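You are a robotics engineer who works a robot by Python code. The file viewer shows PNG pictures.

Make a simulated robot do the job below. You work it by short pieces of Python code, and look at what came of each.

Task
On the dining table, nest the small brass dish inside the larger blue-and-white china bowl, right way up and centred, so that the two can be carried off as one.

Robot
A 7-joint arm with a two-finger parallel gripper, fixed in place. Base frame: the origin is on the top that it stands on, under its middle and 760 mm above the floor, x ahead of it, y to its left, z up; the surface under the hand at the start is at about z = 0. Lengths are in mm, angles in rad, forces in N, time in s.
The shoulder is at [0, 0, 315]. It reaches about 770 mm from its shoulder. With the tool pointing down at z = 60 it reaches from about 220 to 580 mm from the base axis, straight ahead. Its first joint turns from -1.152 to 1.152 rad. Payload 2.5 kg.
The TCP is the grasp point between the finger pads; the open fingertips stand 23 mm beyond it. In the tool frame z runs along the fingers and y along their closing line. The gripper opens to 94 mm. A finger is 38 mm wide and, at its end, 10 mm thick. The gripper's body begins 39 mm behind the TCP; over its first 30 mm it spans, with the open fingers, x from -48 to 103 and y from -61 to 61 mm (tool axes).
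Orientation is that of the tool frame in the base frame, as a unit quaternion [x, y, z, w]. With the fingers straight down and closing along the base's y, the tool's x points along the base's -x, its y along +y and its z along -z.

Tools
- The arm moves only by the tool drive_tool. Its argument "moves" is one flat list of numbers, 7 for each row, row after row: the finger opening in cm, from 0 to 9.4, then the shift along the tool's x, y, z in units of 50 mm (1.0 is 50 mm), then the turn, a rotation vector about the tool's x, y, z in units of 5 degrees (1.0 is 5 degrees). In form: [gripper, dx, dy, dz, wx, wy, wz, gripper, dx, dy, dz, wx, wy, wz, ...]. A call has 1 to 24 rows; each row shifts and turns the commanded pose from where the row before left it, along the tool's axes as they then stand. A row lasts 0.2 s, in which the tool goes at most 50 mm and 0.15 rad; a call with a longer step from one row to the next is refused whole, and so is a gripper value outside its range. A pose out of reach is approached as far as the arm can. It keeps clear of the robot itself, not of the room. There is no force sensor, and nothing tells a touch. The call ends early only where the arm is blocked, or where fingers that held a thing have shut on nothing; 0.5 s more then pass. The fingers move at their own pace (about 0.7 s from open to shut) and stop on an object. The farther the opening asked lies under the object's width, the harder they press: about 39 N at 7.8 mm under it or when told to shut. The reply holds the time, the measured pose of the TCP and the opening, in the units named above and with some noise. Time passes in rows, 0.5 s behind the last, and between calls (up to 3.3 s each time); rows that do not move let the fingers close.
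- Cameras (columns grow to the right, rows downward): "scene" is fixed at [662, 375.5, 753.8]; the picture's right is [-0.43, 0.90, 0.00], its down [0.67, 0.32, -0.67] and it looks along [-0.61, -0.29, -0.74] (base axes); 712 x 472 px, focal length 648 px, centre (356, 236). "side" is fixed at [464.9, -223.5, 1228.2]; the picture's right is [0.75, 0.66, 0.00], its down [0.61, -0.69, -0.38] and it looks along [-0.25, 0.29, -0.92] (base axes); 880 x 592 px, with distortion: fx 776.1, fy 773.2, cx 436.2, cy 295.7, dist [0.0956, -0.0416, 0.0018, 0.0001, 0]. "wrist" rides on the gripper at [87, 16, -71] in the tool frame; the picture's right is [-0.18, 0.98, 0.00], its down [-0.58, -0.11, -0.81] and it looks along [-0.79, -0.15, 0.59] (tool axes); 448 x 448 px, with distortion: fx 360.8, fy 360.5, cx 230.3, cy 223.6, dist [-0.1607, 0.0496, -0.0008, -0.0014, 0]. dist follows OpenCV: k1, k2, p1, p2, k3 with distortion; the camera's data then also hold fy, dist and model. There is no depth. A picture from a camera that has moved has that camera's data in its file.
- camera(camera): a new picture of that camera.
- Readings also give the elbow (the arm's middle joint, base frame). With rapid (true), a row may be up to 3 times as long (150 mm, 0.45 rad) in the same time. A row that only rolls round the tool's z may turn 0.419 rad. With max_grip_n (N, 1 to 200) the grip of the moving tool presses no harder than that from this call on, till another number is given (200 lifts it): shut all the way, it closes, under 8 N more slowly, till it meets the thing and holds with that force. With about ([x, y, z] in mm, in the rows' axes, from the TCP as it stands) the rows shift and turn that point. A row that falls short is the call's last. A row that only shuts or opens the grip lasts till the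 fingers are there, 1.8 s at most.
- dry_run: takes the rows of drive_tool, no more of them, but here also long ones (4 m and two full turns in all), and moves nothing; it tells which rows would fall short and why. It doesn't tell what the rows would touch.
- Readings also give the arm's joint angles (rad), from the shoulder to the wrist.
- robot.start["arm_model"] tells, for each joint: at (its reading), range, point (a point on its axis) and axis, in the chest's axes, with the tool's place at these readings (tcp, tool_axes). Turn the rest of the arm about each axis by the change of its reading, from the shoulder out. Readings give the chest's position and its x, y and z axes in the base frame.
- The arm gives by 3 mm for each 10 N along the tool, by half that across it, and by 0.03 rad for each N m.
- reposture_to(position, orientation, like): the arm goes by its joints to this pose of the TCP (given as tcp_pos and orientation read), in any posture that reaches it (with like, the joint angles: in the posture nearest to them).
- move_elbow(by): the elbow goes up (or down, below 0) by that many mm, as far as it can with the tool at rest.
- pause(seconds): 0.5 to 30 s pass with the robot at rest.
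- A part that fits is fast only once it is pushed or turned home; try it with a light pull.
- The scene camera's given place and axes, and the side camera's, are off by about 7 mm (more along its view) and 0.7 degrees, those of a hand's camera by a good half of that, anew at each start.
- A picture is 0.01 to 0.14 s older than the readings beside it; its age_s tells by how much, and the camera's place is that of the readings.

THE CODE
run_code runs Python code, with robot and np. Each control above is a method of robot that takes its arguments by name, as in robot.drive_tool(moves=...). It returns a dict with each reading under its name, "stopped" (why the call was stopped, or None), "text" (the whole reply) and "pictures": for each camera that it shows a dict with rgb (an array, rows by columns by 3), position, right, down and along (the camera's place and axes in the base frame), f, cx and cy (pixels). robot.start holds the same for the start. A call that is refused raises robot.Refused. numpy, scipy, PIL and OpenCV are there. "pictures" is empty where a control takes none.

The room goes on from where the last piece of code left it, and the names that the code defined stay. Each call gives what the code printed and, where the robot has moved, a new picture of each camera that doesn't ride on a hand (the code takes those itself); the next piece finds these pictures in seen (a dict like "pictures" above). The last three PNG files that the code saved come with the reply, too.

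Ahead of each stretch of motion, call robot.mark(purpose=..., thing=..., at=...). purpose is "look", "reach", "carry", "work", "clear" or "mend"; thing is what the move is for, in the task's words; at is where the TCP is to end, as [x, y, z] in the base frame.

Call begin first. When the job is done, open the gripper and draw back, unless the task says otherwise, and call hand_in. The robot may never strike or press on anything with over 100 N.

Request:
begin()

```text
The code runs in /workdir/runs/start0.
t: 0.0
tcp_pos: [235.3, 295.5, 269.8]
orientation: [0.001, 1.0, 0.0, 0.0]
grip_width: 94.0
joint angles: [-0.838, 0.311, 0.073, 1.88, -0.028, 0.953, 0.923]
elbow: [79.6, 87.5, 594.7]
chest position: [0.0, -0.9, 315.4]
chest axes: [[1.0, -0.0002, 0.0], [0.0002, 1.0, 0.0], [0.0, 0.0, 1.0]]
at 0 s; pictures: scene, side
```

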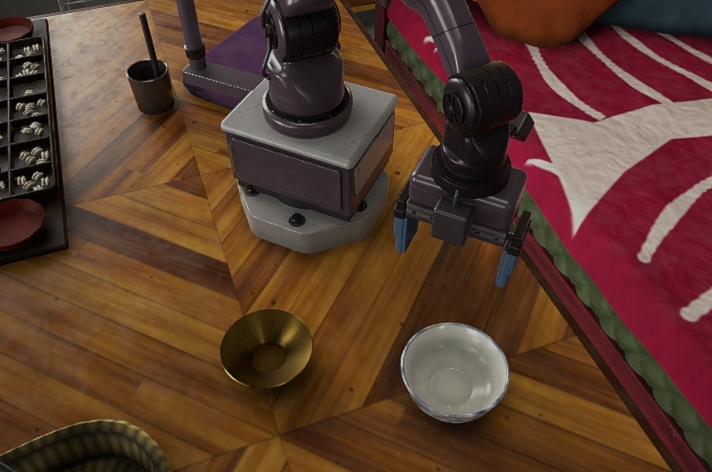

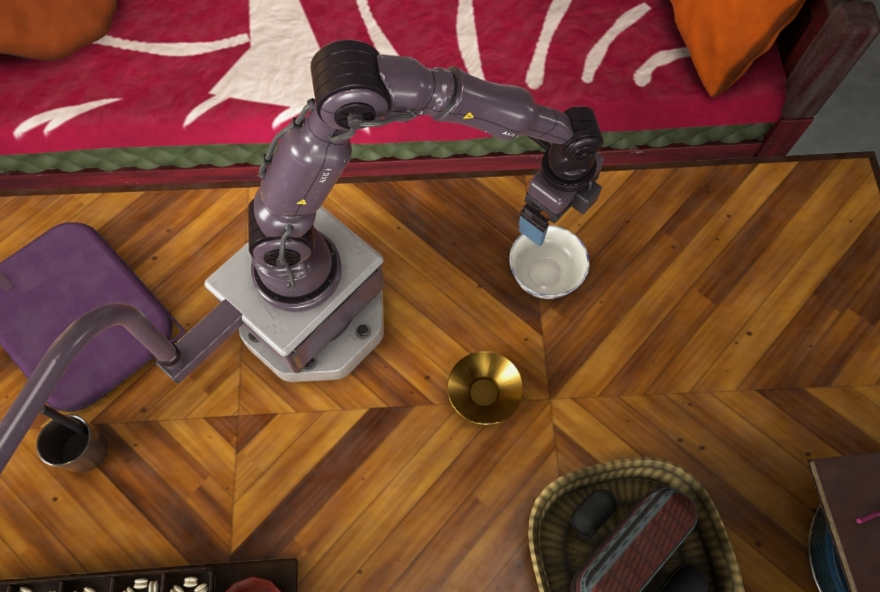

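```python
import cv2
from PIL import Image
print(robot.start.keys())
for k,v in robot.start.items():
    if k!='pictures': print(k,v)
P=robot.start['pictures']
for k,v in P.items(): print(k,{a:b for a,b in v.items() if a!='rgb'})
r=robot.camera(camera='wrist'); W=r['pictures']['wrist']; print({a:b for a,b in W.items() if a!='rgb'})
Image.fromarray(W['rgb']).resize((896,896),Image.LANCZOS).save('w.png')
Image.fromarray(P['scene']['rgb']).crop((200,290,530,440)).resize((1650,750),Image.LANCZOS).save('a.png')
Image.fromarray(P['side']['rgb']).crop((430,210,610,440)).resize((900,1150),Image.LANCZOS).save('b.png')
```

```text
dict_keys(['stopped', 'text', 't', 'tcp_pos', 'orientation', 'grip_width', 'joint angles', 'elbow', 'chest position', 'chest axes', 'pictures', 'arm_model'])
stopped None
text t: 0.0
tcp_pos: [235.3, 295.5, 269.8]
orientation: [0.001, 1.0, 0.0, 0.0]
grip_width: 94.0
joint angles: [-0.838, 0.311, 0.073, 1.88, -0.028, 0.953, 0.923]
elbow: [79.6, 87.5, 594.7]
chest position: [0.0, -0.9, 315.4]
chest axes: [[1.0, -0.0002, 0.0], [0.0002, 1.0, 0.0], [0.0, 0.0, 1.0]]
t 0.0
tcp_pos [235.3, 295.5, 269.8]
orientation [0.001, 1.0, 0.0, 0.0]
grip_width 94.0
joint angles [-0.838, 0.311, 0.073, 1.88, -0.028, 0.953, 0.923]
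elbow [79.6, 87.5, 594.7]
chest position [0.0, -0.9, 315.4]
chest axes [[1.0, -0.0002, 0.0], [0.0002, 1.0, 0.0], [0.0, 0.0, 1.0]]
arm_model {'at': [-0.83723, 0.31067, 0.07348, 1.87972, -0.02758, 0.95225, 0.92345], 'range': [[-1.11701, 1.11701], [-1.46608, 2.05949], [-2.56563, 2.56563], [0.03491, 2.56563], [-2.86234, 2.86234], [-2.00713, 2.00713], [-3.00197, 3.00197]], 'point': [[0.0, 0.0, -115.0], [0.0, 0.0, 0.0], [18.4, 20.4, 85.7], [77.3, 88.8, 277.3], [134.6, 163.3, 243.9], [234.9, 295.9, 125.6], [234.9, 295.9, 61.6]], 'axis': [[0.0, 0.0, -1.0], [-0.7428, 0.6695, 0.0], [0.2046, 0.227, 0.9521], [-0.7876, 0.6158, 0.0224], [0.4915, 0.6497, -0.5799], [-0.7976, 0.6032, 0.0], [0.0, -0.0001, -1.0]], 'slides': [False, False, False, False, False, False, False], 'tcp': [234.9, 295.9, -45.4], 'tool_axes': [[-1.0, 0.0002, 0.0], [0.0002, 1.0, -0.0001], [0.0, -0.0001, -1.0]]}
scene {'position': array([662. , 375.5, 753.8]), 'right': array([-0.4312,  0.9023,  0.    ]), 'down': array([ 0.6678,  0.3191, -0.6725]), 'along': array([-0.6068, -0.29  , -0.7401]), 'f': 648.4, 'cx': 356.0, 'cy': 236.0, 'age_s': 0.036}
wrist {'position': array([148.7, 312.5, 340.5]), 'right': array([ 1.844e-01,  9.828e-01, -7.000e-04]), 'down': array([ 0.5806, -0.1084,  0.8069]), 'along': array([ 0.7931, -0.1492, -0.5906]), 'f': 360.8, 'cx': 230.3, 'cy': 223.6, 'fy': 360.5, 'dist': array([-0.1607,  0.0496, -0.0008, -0.0014,  0.    ]), 'model': 'radial', 'age_s': 0.041}
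side {'position': array([ 464.9, -223.5, 1228.2]), 'right': array([0.7497, 0.6618, 0.    ]), 'down': array([ 0.6117, -0.6929, -0.3818]), 'along': array([-0.2527,  0.2862, -0.9242]), 'f': 776.1, 'cx': 436.2, 'cy': 295.7, 'fy': 773.2, 'dist': array([ 0.0956, -0.0416,  0.0018,  0.0001,  0.    ]), 'model': 'radial', 'age_s': 0.036}
{'position': array([148.7, 312.5, 340.5]), 'right': array([ 1.844e-01,  9.828e-01, -7.000e-04]), 'down': array([ 0.5806, -0.1084,  0.8069]), 'along': array([ 0.7931, -0.1492, -0.5906]), 'f': 360.8, 'cx': 230.3, 'cy': 223.6, 'fy': 360.5, 'dist': array([-0.1607,  0.0496, -0.0008, -0.0014,  0.    ]), 'model': 'radial', 'age_s': 0.041}
at 0 s; pictures: w.png, a.png, b.png
```

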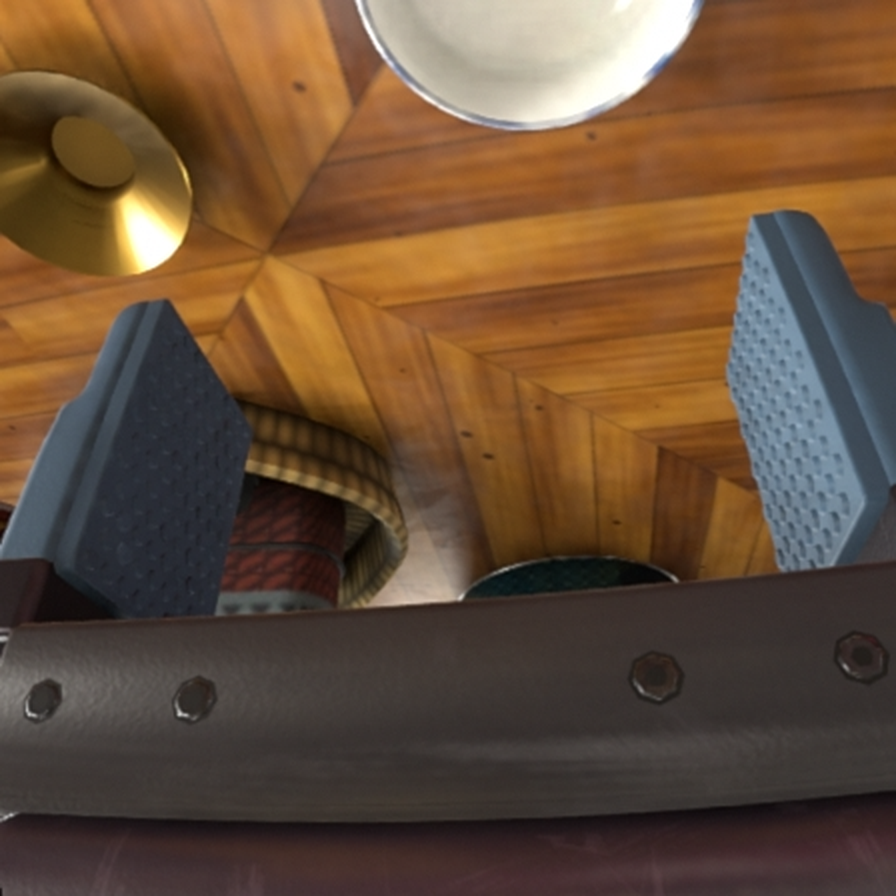

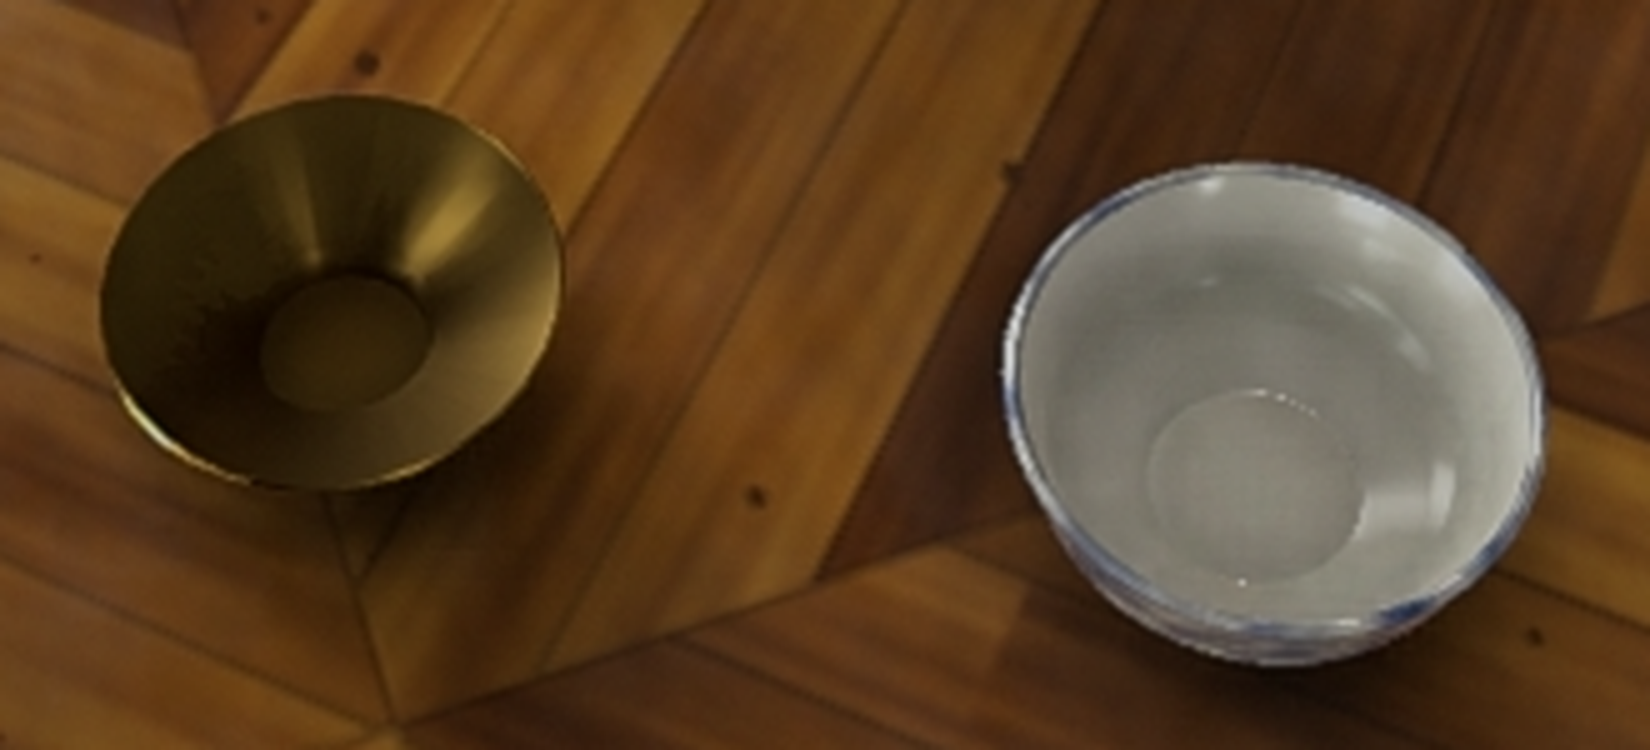

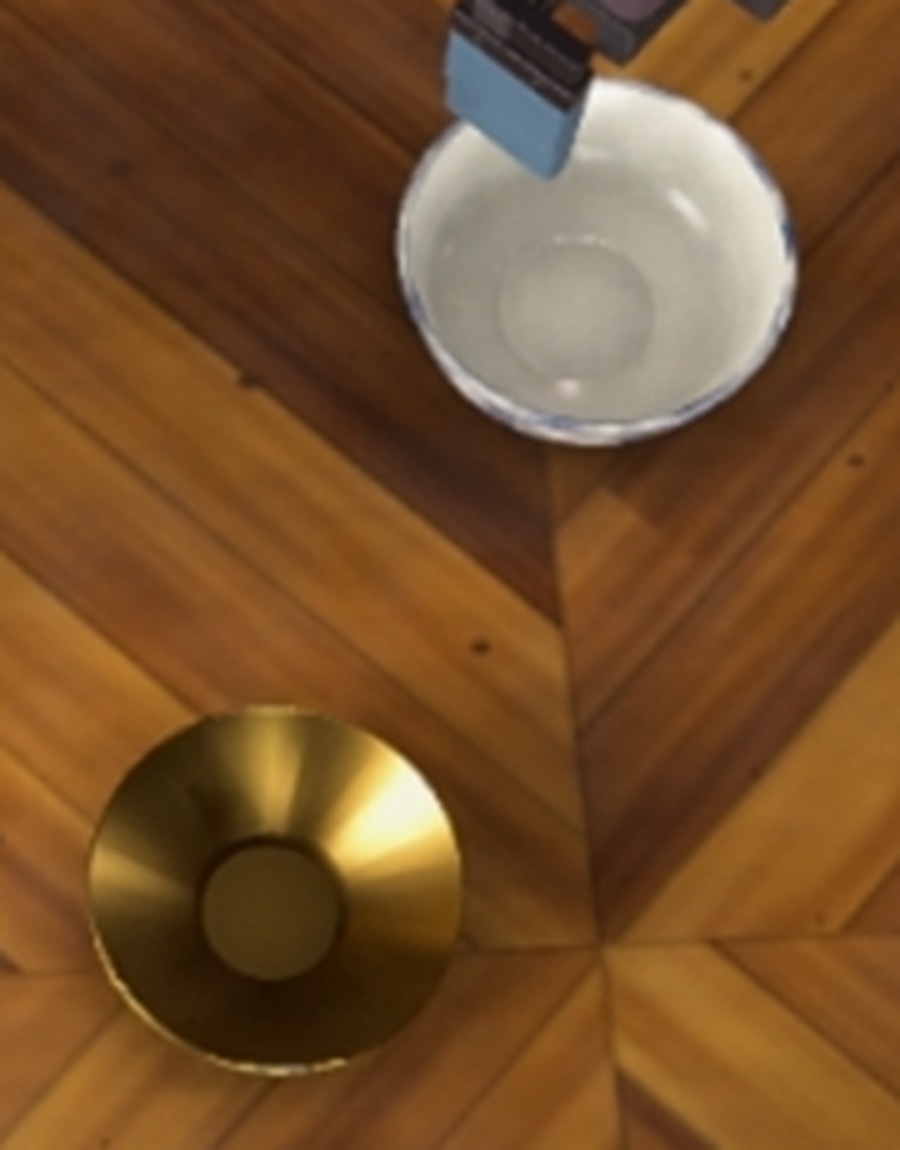

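```python
from scipy.optimize import least_squares
from scipy.spatial.transform import Rotation as Rot
W0=W
def camM(c): return np.array([c['right'],c['down'],c['along']],float)
def proj(c,X):
    X=np.atleast_2d(X).astype(float); q=(X-c['position'])@camM(c).T
    x=q[:,0]/q[:,2]; y=q[:,1]/q[:,2]
    if 'dist' in c:
        k1,k2,p1,p2,k3=c['dist']; r2=x*x+y*y; s=1+k1*r2+k2*r2**2+k3*r2**3
        x,y=x*s+2*p1*x*y+p2*(r2+2*x*x), y*s+p1*(r2+2*y*y)+2*p2*x*y
    return np.c_[c['f']*x+c['cx'],c.get('fy',c['f'])*y+c['cy']]
def ray(c,uv):
    uv=np.atleast_2d(uv).astype(float)
    K=np.array([[c['f'],0,c['cx']],[0,c.get('fy',c['f']),c['cy']],[0,0,1]])
    n=cv2.undistortPointsIter(uv.reshape(-1,1,2),K,np.array(c.get('dist',np.zeros(5)),float),None,None,(3,50,1e-9)).reshape(-1,2)
    d=np.c_[n,np.ones(len(n))]@camM(c); return d/np.linalg.norm(d,axis=1)[:,None]
def onz(c,uv,z):
    d=ray(c,uv); return c['position']+d*((z-c['position'][2])/d[:,2])[:,None]
A=lambda p:(np.array(p,float)+.5)/5-.5+[200,290]
B=lambda p:(np.array(p,float)+.5)/5-.5+[430,210]
C=lambda p:(np.array(p,float)+.5)/2-.5
obs={
'dish_rim':{'scene':A([(100,305),(123,230),(180,155),(260,110),(360,94),(450,116),(520,172),(556,230),(563,280),(545,355),(490,425),(410,476),(320,492),(230,482),(160,447),(118,390)]),
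 'side':B([(89,885),(112,800),(180,730),(275,704),(370,730),(438,795),(463,890),(440,980),(370,1052),(280,1077),(190,1055),(115,985)]),
 'wrist':C([(30,71),(90,85),(140,113),(178,158),(192,200),(180,245),(150,270),(110,276),(60,266),(15,243)])},
'dish_floor':{'scene':A([(261,355),(290,298),(355,277),(410,290),(432,330),(405,387),(335,411),(280,395)]),
 'side':B([(203,912),(222,863),(271,845),(320,864),(339,912),(320,961),(271,980),(222,961)]),
 'wrist':C([(52,140),(72,116),(105,125),(134,165),(113,187),(75,176)])},
'bowl_rim':{'scene':A([(1003,370),(1025,280),(1095,203),(1170,170),(1250,161),(1350,180),(1450,235),(1520,325),(1547,420),(1525,520),(1470,587),(1400,624),(1310,640),(1220,628),(1130,590),(1050,510),(1015,440)]),
 'side':B([(397,245),(415,175),(640,83),(720,120),(775,190),(798,262),(775,345),(710,410),(600,440),(520,425),(455,378),(412,310)]),
 'wrist':C([(357,5),(385,60),(440,108),(520,130),(590,117),(650,80),(700,15)])},
'bowl_floor':{'scene':A([(1147,480),(1180,415),(1250,392),(1320,415),(1363,490),(1335,557),(1260,585),(1180,555)]),
 'side':B([(498,310),(520,258),(575,238),(632,258),(654,310),(630,364),(575,382),(520,362)])}}
cams={'scene':P['scene'],'side':P['side'],'wrist':W0}
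def cres(c,uv,p):
    X=onz(c,uv,p[2]); dist=np.linalg.norm(X-c['position'],axis=1)
    return (np.hypot(X[:,0]-p[0],X[:,1]-p[1])-p[3])*c['f']/dist
for n,o in obs.items():
  for use in (['scene','side'],list(o)):
    f=lambda p:np.concatenate([cres(cams[k],o[k],p) for k in use])
    x0=list(onz(cams['side'],o['side'],30).mean(0))+[50]
    s=least_squares(f,x0); print(n,use,s.x.round(1),np.sqrt((s.fun**2).mean()).round(2))
tp={'junction':{'scene':A((393,725)),'side':B((601,944)),'wrist':C((268,254))},
'knot1':{'scene':A((756,496)),'side':B((480,647)),'wrist':C((299,87))},
'knot2':{'scene':A((1535,636)),'side':B((855,460)),'wrist':C((591,135))},
'knot3':{'scene':A((1010,172)),'side':B((247,379))}}
for n,o in tp.items(): print(n,{k:onz(cams[k],v,0)[0].round(1) for k,v in o.items()})
Image.fromarray(P['scene']['rgb']).resize((1780,1180),Image.LANCZOS).save('a.png')
Image.fromarray(P['side']['rgb']).resize((1760,1184),Image.LANCZOS).save('b.png')
```

```text
dish_rim ['scene', 'side'] [302.4  76.4  44.7  59.3] 0.64
dish_rim ['scene', 'side', 'wrist'] [300.3  78.6  36.4  61. ] 3.33
dish_floor ['scene', 'side'] [301.7  76.7  15.9  21.8] 0.54
dish_floor ['scene', 'side', 'wrist'] [300.9  79.8   8.1  22.2] 3.27
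bowl_rim ['scene', 'side'] [243.4 305.8  70.3  65.4] 0.8
bowl_rim ['scene', 'side', 'wrist'] [240.5 312.   64.7  65.5] 4.45
bowl_floor ['scene', 'side'] [243.  306.3  22.3  27.1] 0.55
bowl_floor ['scene', 'side'] [243.  306.3  22.3  27.1] 0.55
junction {'scene': array([382.7, 136.1,   0. ]), 'side': array([386.1, 143.3,   0. ]), 'wrist': array([393.3, 149.7,   0. ])}
knot1 {'scene': array([287.9, 189.2,   0. ]), 'side': array([293. , 196.8,   0. ]), 'wrist': array([298.4, 203.9,   0. ])}
knot2 {'scene': array([238.8, 382.4,   0. ]), 'side': array([345.7, 333.7,   0. ]), 'wrist': array([351.1, 342.2,   0. ])}
knot3 {'scene': array([166.5, 209.4,   0. ]), 'side': array([171.6, 220. ,   0. ])}
at 0 s; pictures: a.png, b.png
```

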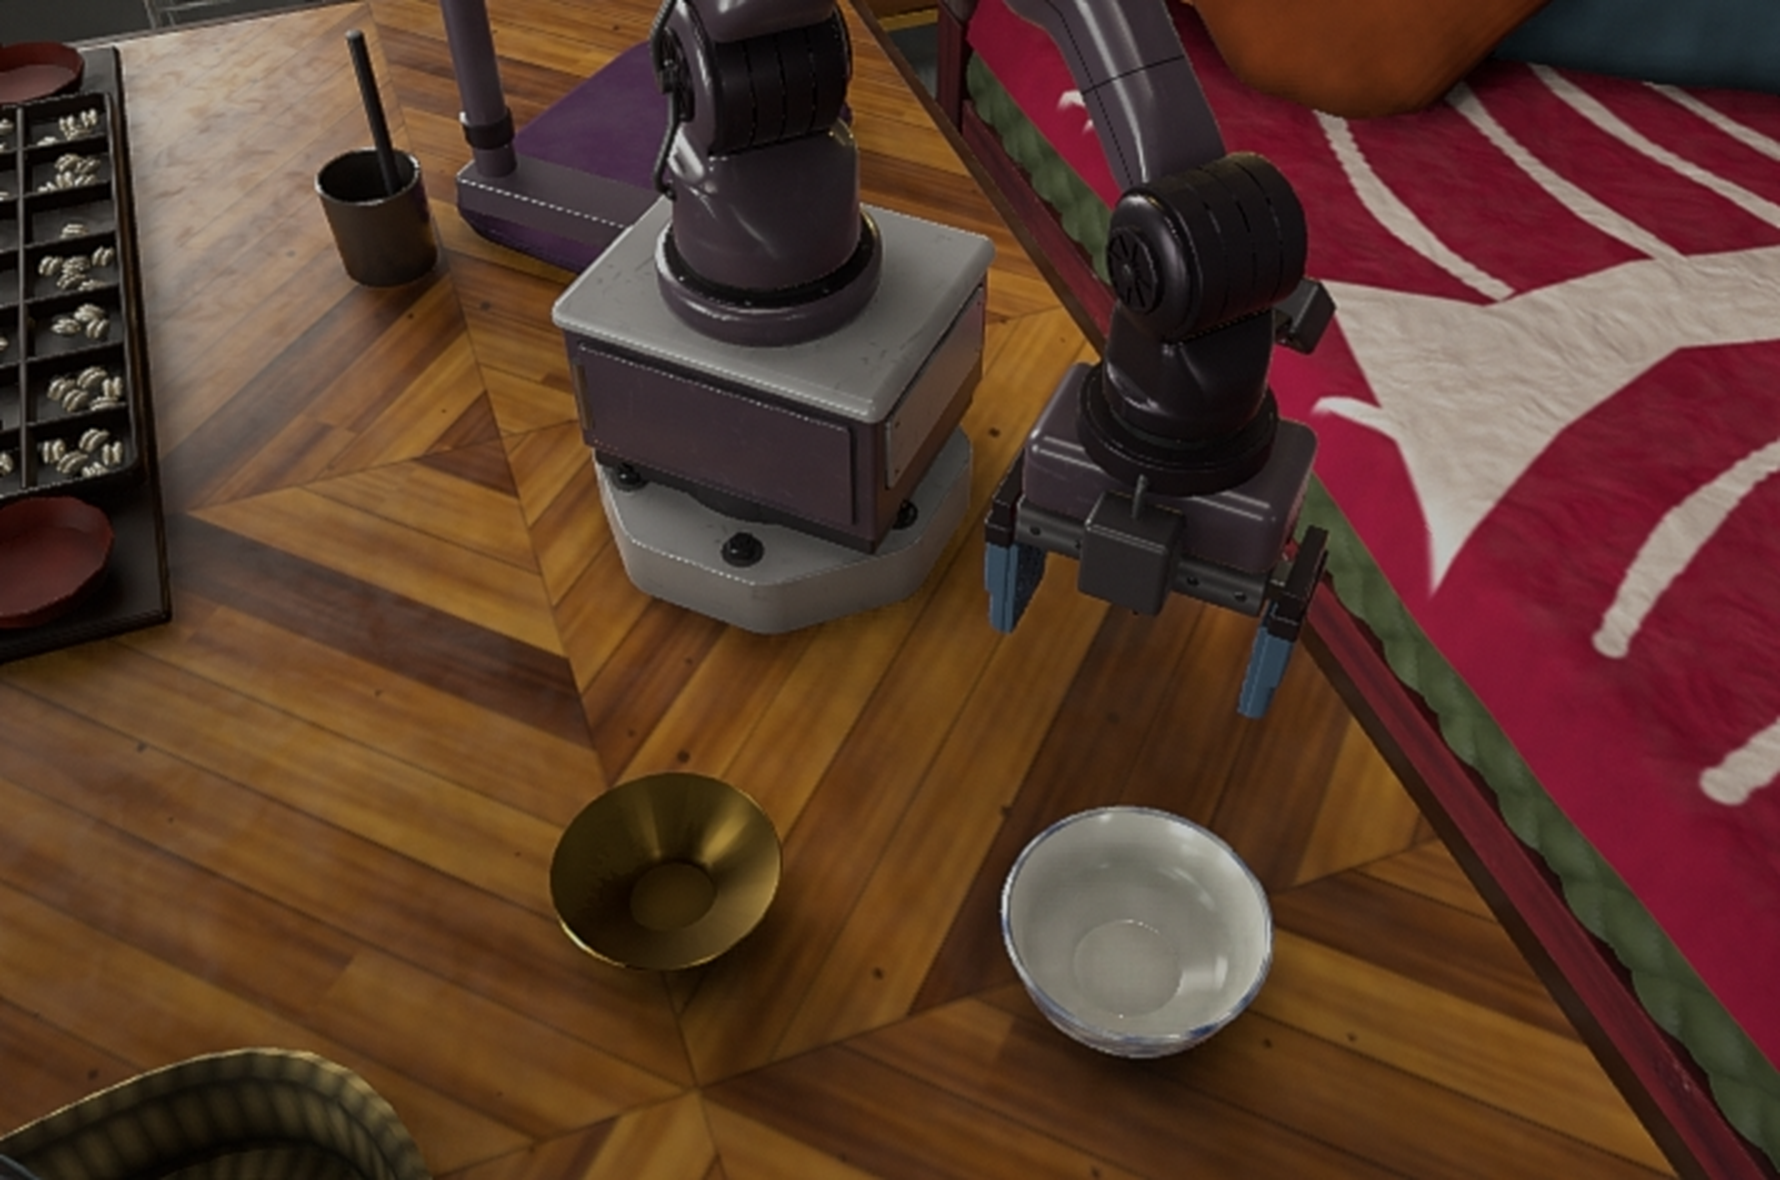

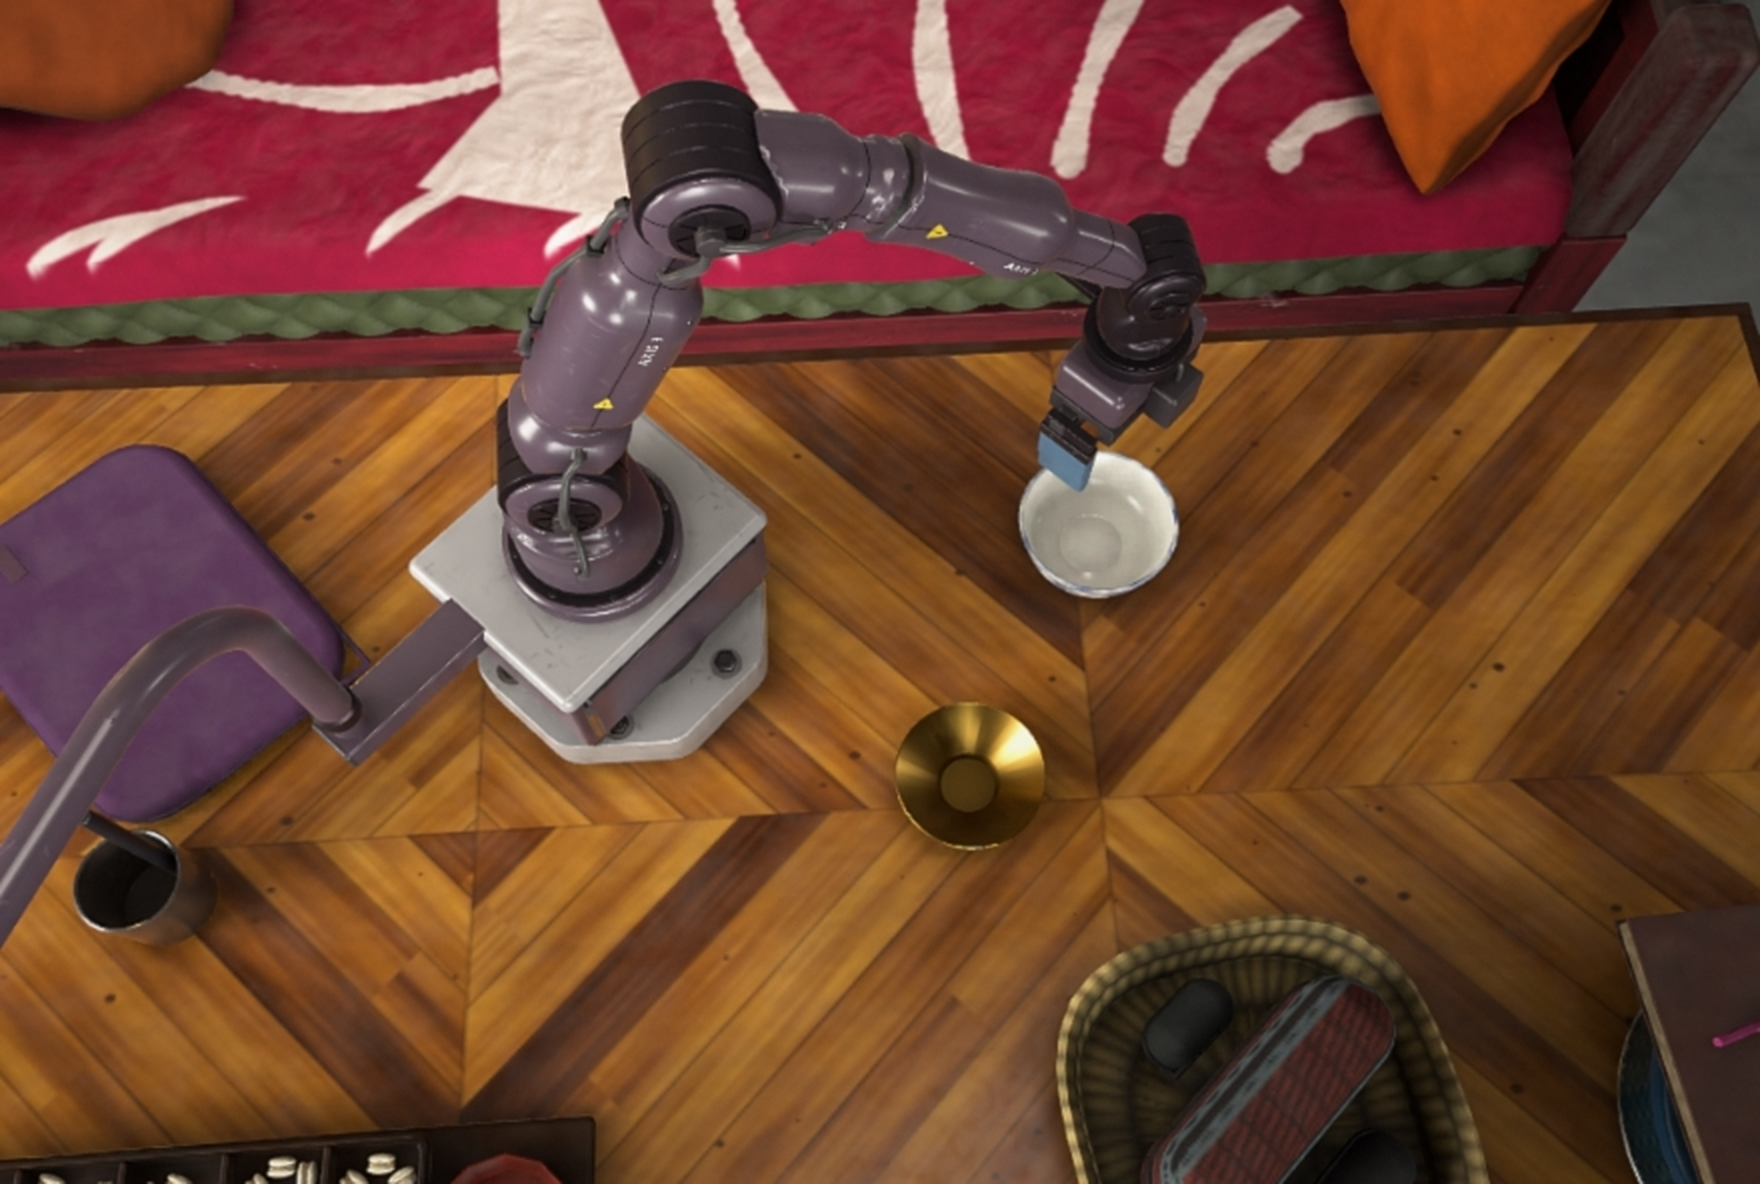

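```python
def grab(name,n=6):
    ims=[];pos=[];rs=[]
    for i in range(n):
        r=robot.camera(camera=name); c=r['pictures'][name]; ims.append(c['rgb'].astype(np.float32)); rs.append(c)
    c=dict(c); c['rgb']=np.mean(ims,0)
    for k in ('position','right','down','along'): c[k]=np.mean([q[k] for q in rs],0)
    c['r']={k:v for k,v in r.items() if k!='pictures'}
    return c
V={'scene0':grab('scene',8),'side0':grab('side',8),'wrist0':grab('wrist',8)}
print(V['wrist0']['r'])
def crop(c,box,s,gamma=1.0):
    im=c['rgb'] if isinstance(c,dict) else c
    x0,y0,x1,y1=box
    o=cv2.resize(np.asarray(im,np.float32)[y0:y1,x0:x1],None,fx=s,fy=s,interpolation=cv2.INTER_CUBIC)
    return (255*(np.clip(o,0,255)/255)**gamma).astype(np.uint8)
def save(n,a): Image.fromarray(a).save(n)
save('a.png',crop(V['scene0'],(390,310,520,435),9,.8))
save('b.png',crop(V['scene0'],(380,170,545,300),8,.6))
save('c.png',crop(V['side0'],(500,190,610,310),9,.8))
```

```text
{'stopped': None, 'text': 'taken', 'taken': ''}
at 0 s; pictures: a.png, b.png, c.png
```

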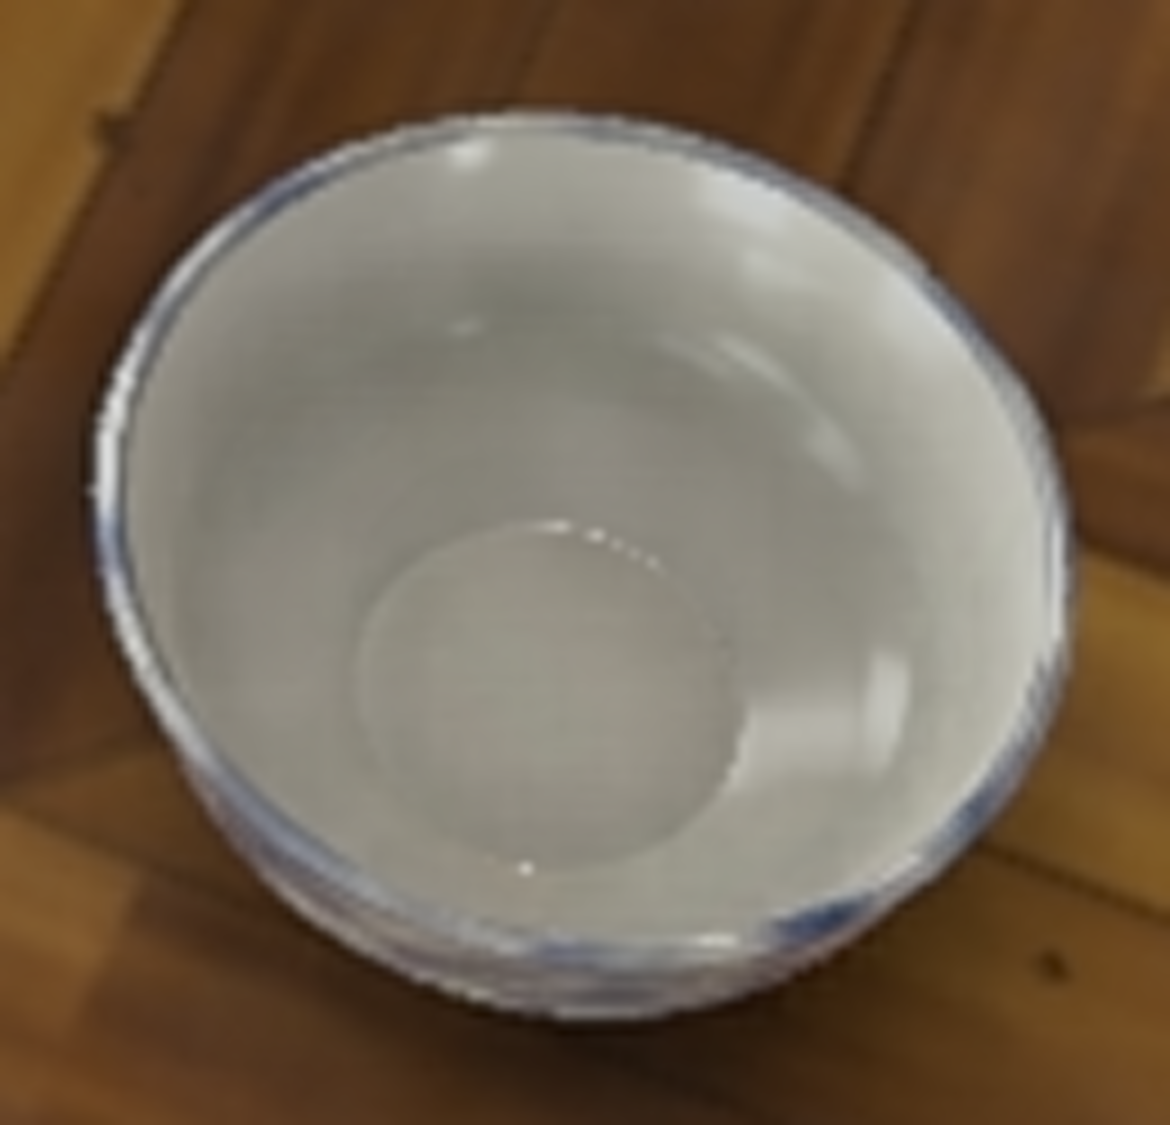

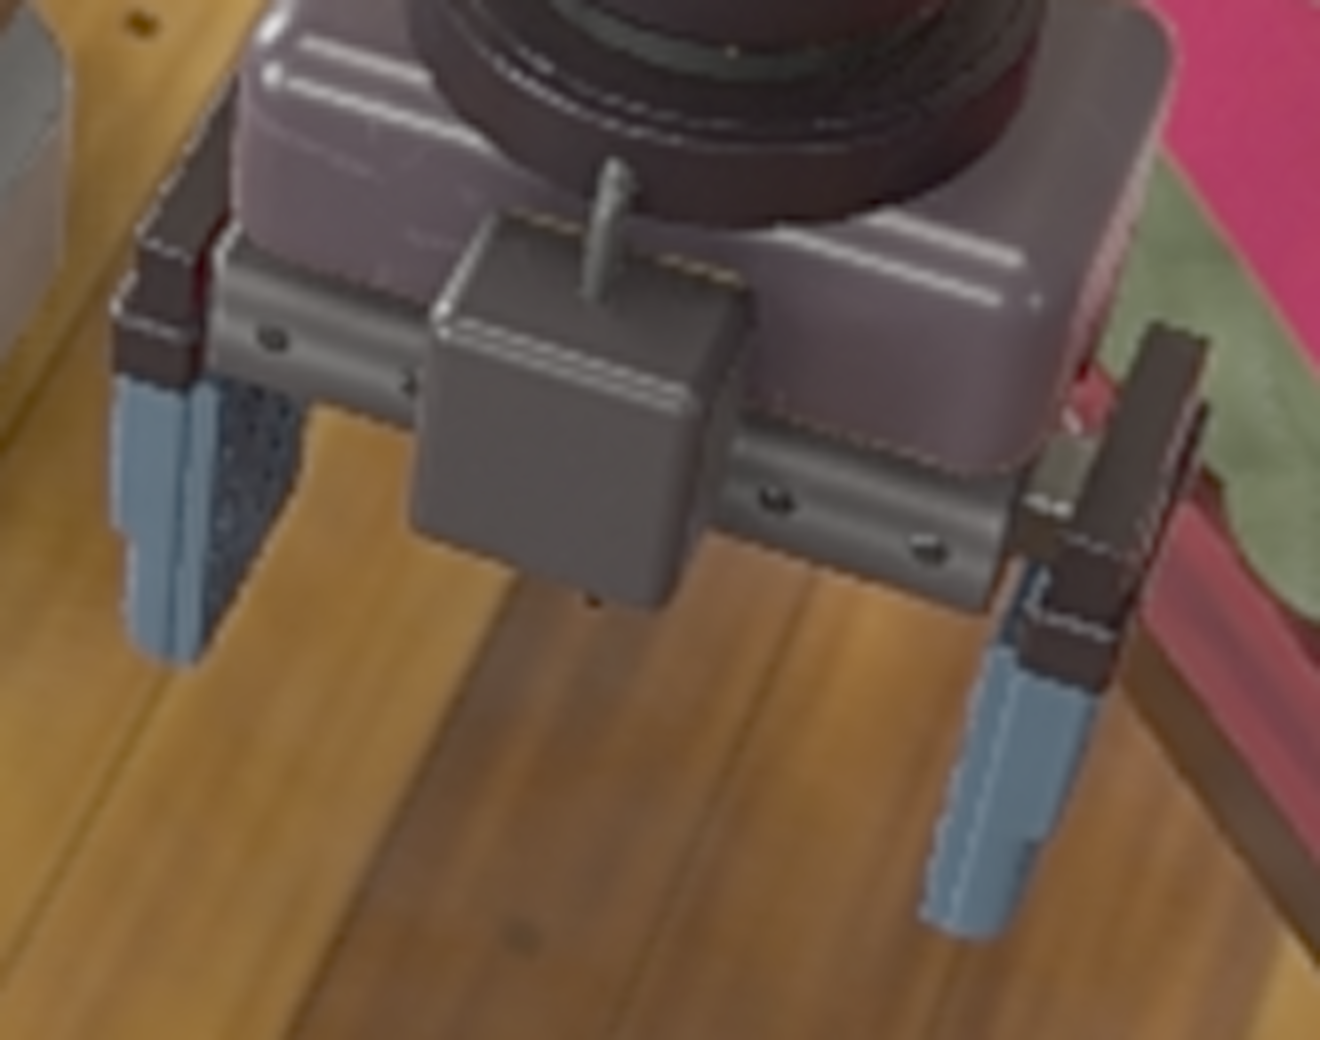

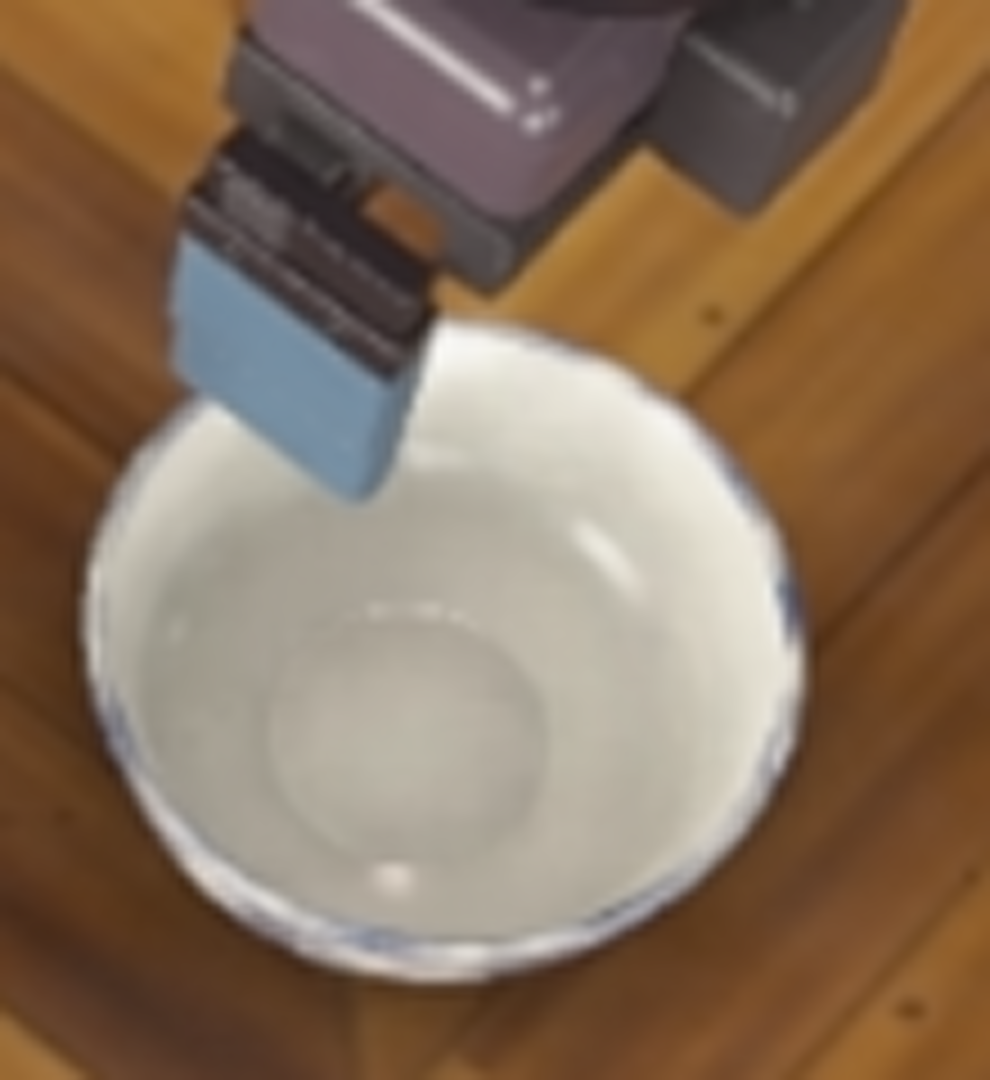

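```python
def adj(c,p):
    # p: shift in camera axes (mm), rotation about camera axes (deg)
    d=dict(c); M=camM(c); U,_,Vt=np.linalg.svd(M); M=U@Vt
    d['position']=c['position']+np.asarray(p[:3])@M
    M2=Rot.from_rotvec(np.radians(p[3:6])).as_matrix().T@M
    d['right'],d['down'],d['along']=M2
    return d
X0,X1,Y0,Y1=-150,750,-350,650
gx,gy=np.meshgrid(np.arange(X0,X1,1.),np.arange(Y0,Y1,1.))
def ortho(c):
    G=np.c_[gx.ravel(),gy.ravel(),np.zeros(gx.size)]
    q=(G-c['position'])@camM(c).T
    ok=((q[:,2]>20)&(np.hypot(q[:,0],q[:,1])<1.15*q[:,2])).reshape(gx.shape)
    uv=proj(c,G).reshape(gx.shape+(2,)).astype(np.float32); uv[~ok]=-10
    im=cv2.remap(c['rgb'].astype(np.float32),uv[...,0],uv[...,1],cv2.INTER_CUBIC)
    h,w=c['rgb'].shape[:2]
    ok&=(uv[...,0]>2)&(uv[...,0]<w-3)&(uv[...,1]>2)&(uv[...,1]<h-3)
    ok&=(im[...,0]>1.5*im[...,2])&(im[...,1]>1.1*im[...,2])&(im[...,0]>35)
    g=np.log(np.clip(im[...,:2].mean(2),5,255))
    hp=cv2.GaussianBlur(g,(0,0),1.2)-cv2.GaussianBlur(g,(0,0),5)
    ok&=np.hypot(gx-300,gy-80)>85
    return im,hp,ok
def match(ca,cb,S=18,h=22,th=.7):
    _,a,oa=ortho(ca); _,b,ob=ortho(cb); out=[]
    m=cv2.erode((oa&ob).astype(np.uint8),np.ones((2*h+9,2*h+9),np.uint8)); m[:h+S+1]=0;m[-h-S-1:]=0;m[:,:h+S+1]=0;m[:,-h-S-1:]=0
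    pts=cv2.goodFeaturesToTrack(a,150,.03,18,mask=m,blockSize=15)
    if pts is None: return np.zeros((0,2)),np.zeros((0,2)),np.zeros((0,4))
    for x,y in pts.reshape(-1,2).astype(int):
        R=cv2.matchTemplate(b[y-h-S:y+h+S+1,x-h-S:x+h+S+1],a[y-h:y+h+1,x-h:x+h+1],cv2.TM_CCOEFF_NORMED)
        j,i=np.unravel_index(R.argmax(),R.shape)
        if R[j,i]<th or min(i,j)<1 or max(i,j)>2*S-1: continue
        g=np.array([R[j,i+1]-R[j,i-1],R[j+1,i]-R[j-1,i]])/2
        hxy=(R[j+1,i+1]+R[j-1,i-1]-R[j+1,i-1]-R[j-1,i+1])/4
        H=np.array([[R[j,i+1]+R[j,i-1]-2*R[j,i],hxy],[hxy,R[j+1,i]+R[j-1,i]-2*R[j,i]]])
        if np.linalg.eigvalsh(H).max()>-.012: continue
        d=np.array([i-S,j-S])-np.linalg.solve(H,g)
        out.append([x+X0,y+Y0,d[0],d[1]])
    o=np.array(out).reshape(-1,4); z=np.zeros(len(o))
    return proj(ca,np.c_[o[:,:2],z]),proj(cb,np.c_[o[:,:2]+o[:,2:],z]),o
MT={}
for a,b in (('scene0','side0'),('scene0','wrist0'),('side0','wrist0')):
    ua,ub,o=match(V[a],V[b]); MT[a,b]=(ua,ub); print(a,b,len(o)); print(o.round(1).tolist())
def Rof(r): return Rot.from_quat(r['orientation']).as_matrix()
def draw(c,box,s,lines,gamma=.8):
    im=crop(c,box,s,gamma).copy()
    for L,col in lines:
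        uv=(proj(c,L)-box[:2]+.5)*s-.5
        cv2.polylines(im,[np.round(uv*16).astype(np.int32)],False,col,1,cv2.LINE_AA,4)
    return im
def fingers(p,R,w):
    L=[]
    for sg in (-1,1):
        y0=sg*w/2;y1=sg*(w/2+10)
        L.append([[-19,y0,-23],[-19,y0,23],[19,y0,23],[19,y0,-23],[-19,y0,-23]])
        L.append([[-19,y0,23],[-19,y1,23],[19,y1,23],[19,y0,23]])
    return [(np.array(l,float)@R.T+p,(0,255,0)) for l in L]
p0=np.array([235,295.7,269.8]);R0=np.diag([-1.,1,-1])
F=fingers(p0,R0,94)
save('a.png',draw(V['scene0'],(380,170,545,300),8,F))
save('b.png',draw(V['side0'],(500,170,610,260),9,F))
save('c.png',draw(V['wrist0'],(0,0,448,330),3,F))
```

```text
scene0 side0 37
[[183.0, -73.0, -0.1, 10.9], [191.0, -54.0, 0.2, 11.0], [70.0, -185.0, -2.3, 14.0], [55.0, -251.0, -3.7, 14.8], [0.0, -257.0, -3.4, 15.7], [26.0, -218.0, -2.9, 15.3], [297.0, 219.0, 5.5, 7.3], [403.0, -66.0, -0.8, 6.9], [150.0, -3.0, 1.7, 11.7], [208.0, -5.0, 1.1, 10.4], [328.0, 193.0, 5.0, 6.7], [248.0, -156.0, -2.0, 10.5], [42.0, -209.0, -2.6, 14.9], [-53.0, -309.0, -4.7, 17.2], [95.0, -159.0, -1.6, 13.7], [211.0, -36.0, 0.6, 10.8], [80.0, 239.0, 7.0, 11.4], [147.0, -108.0, -0.7, 12.4], [-24.0, -282.0, -3.8, 16.2], [21.0, -243.0, -3.2, 15.4], [167.0, -87.0, -0.3, 11.4], [123.0, -133.0, -1.2, 12.8], [110.0, -309.0, -4.8, 13.9], [228.0, -22.0, 0.9, 10.1], [95.0, -285.0, -4.2, 14.2], [60.0, -204.0, -2.5, 14.3], [314.0, 211.0, 5.3, 7.1], [206.0, -76.0, -0.2, 10.6], [47.0, -234.0, -3.1, 14.9], [419.0, -55.0, -0.7, 6.9], [-38.0, -295.0, -4.1, 16.8], [208.0, -203.0, -2.9, 11.6], [88.0, -252.0, -3.6, 14.1], [219.0, -61.0, 0.1, 10.3], [324.0, 261.0, 6.3, 6.1], [113.0, -151.0, -1.4, 13.2], [70.0, -219.0, -2.8, 14.2]]
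scene0 wrist0 2
[[328.0, 193.0, 10.3, 13.5], [314.0, 211.0, 10.5, 14.2]]
side0 wrist0 26
[[577.0, 225.0, 9.9, 7.2], [609.0, 238.0, 10.5, 7.3], [296.0, 196.0, 5.0, 7.0], [555.0, 281.0, 9.1, 8.2], [624.0, 378.0, 11.0, 10.1], [417.0, 111.0, 6.7, 5.9], [683.0, 432.0, 12.3, 11.2], [433.0, 101.0, 6.9, 5.7], [333.0, 199.0, 5.3, 6.8], [417.0, 173.0, 6.6, 6.5], [498.0, 251.0, 8.0, 7.7], [440.0, 195.0, 7.0, 6.7], [498.0, 198.0, 8.0, 6.9], [544.0, 299.0, 9.0, 8.3], [645.0, 397.0, 11.5, 10.4], [469.0, 227.0, 7.5, 7.1], [602.0, 354.0, 10.5, 9.8], [518.0, 277.0, 8.2, 7.9], [451.0, 213.0, 7.0, 7.0], [324.0, 215.0, 5.2, 7.1], [567.0, 372.0, 9.3, 9.7], [471.0, 301.0, 7.5, 8.3], [580.0, 330.0, 9.8, 8.9], [662.0, 423.0, 12.2, 11.0], [350.0, 190.0, 5.5, 6.7], [562.0, 311.0, 9.1, 8.6]]
at 0 s; pictures: a.png, b.png, c.png
```

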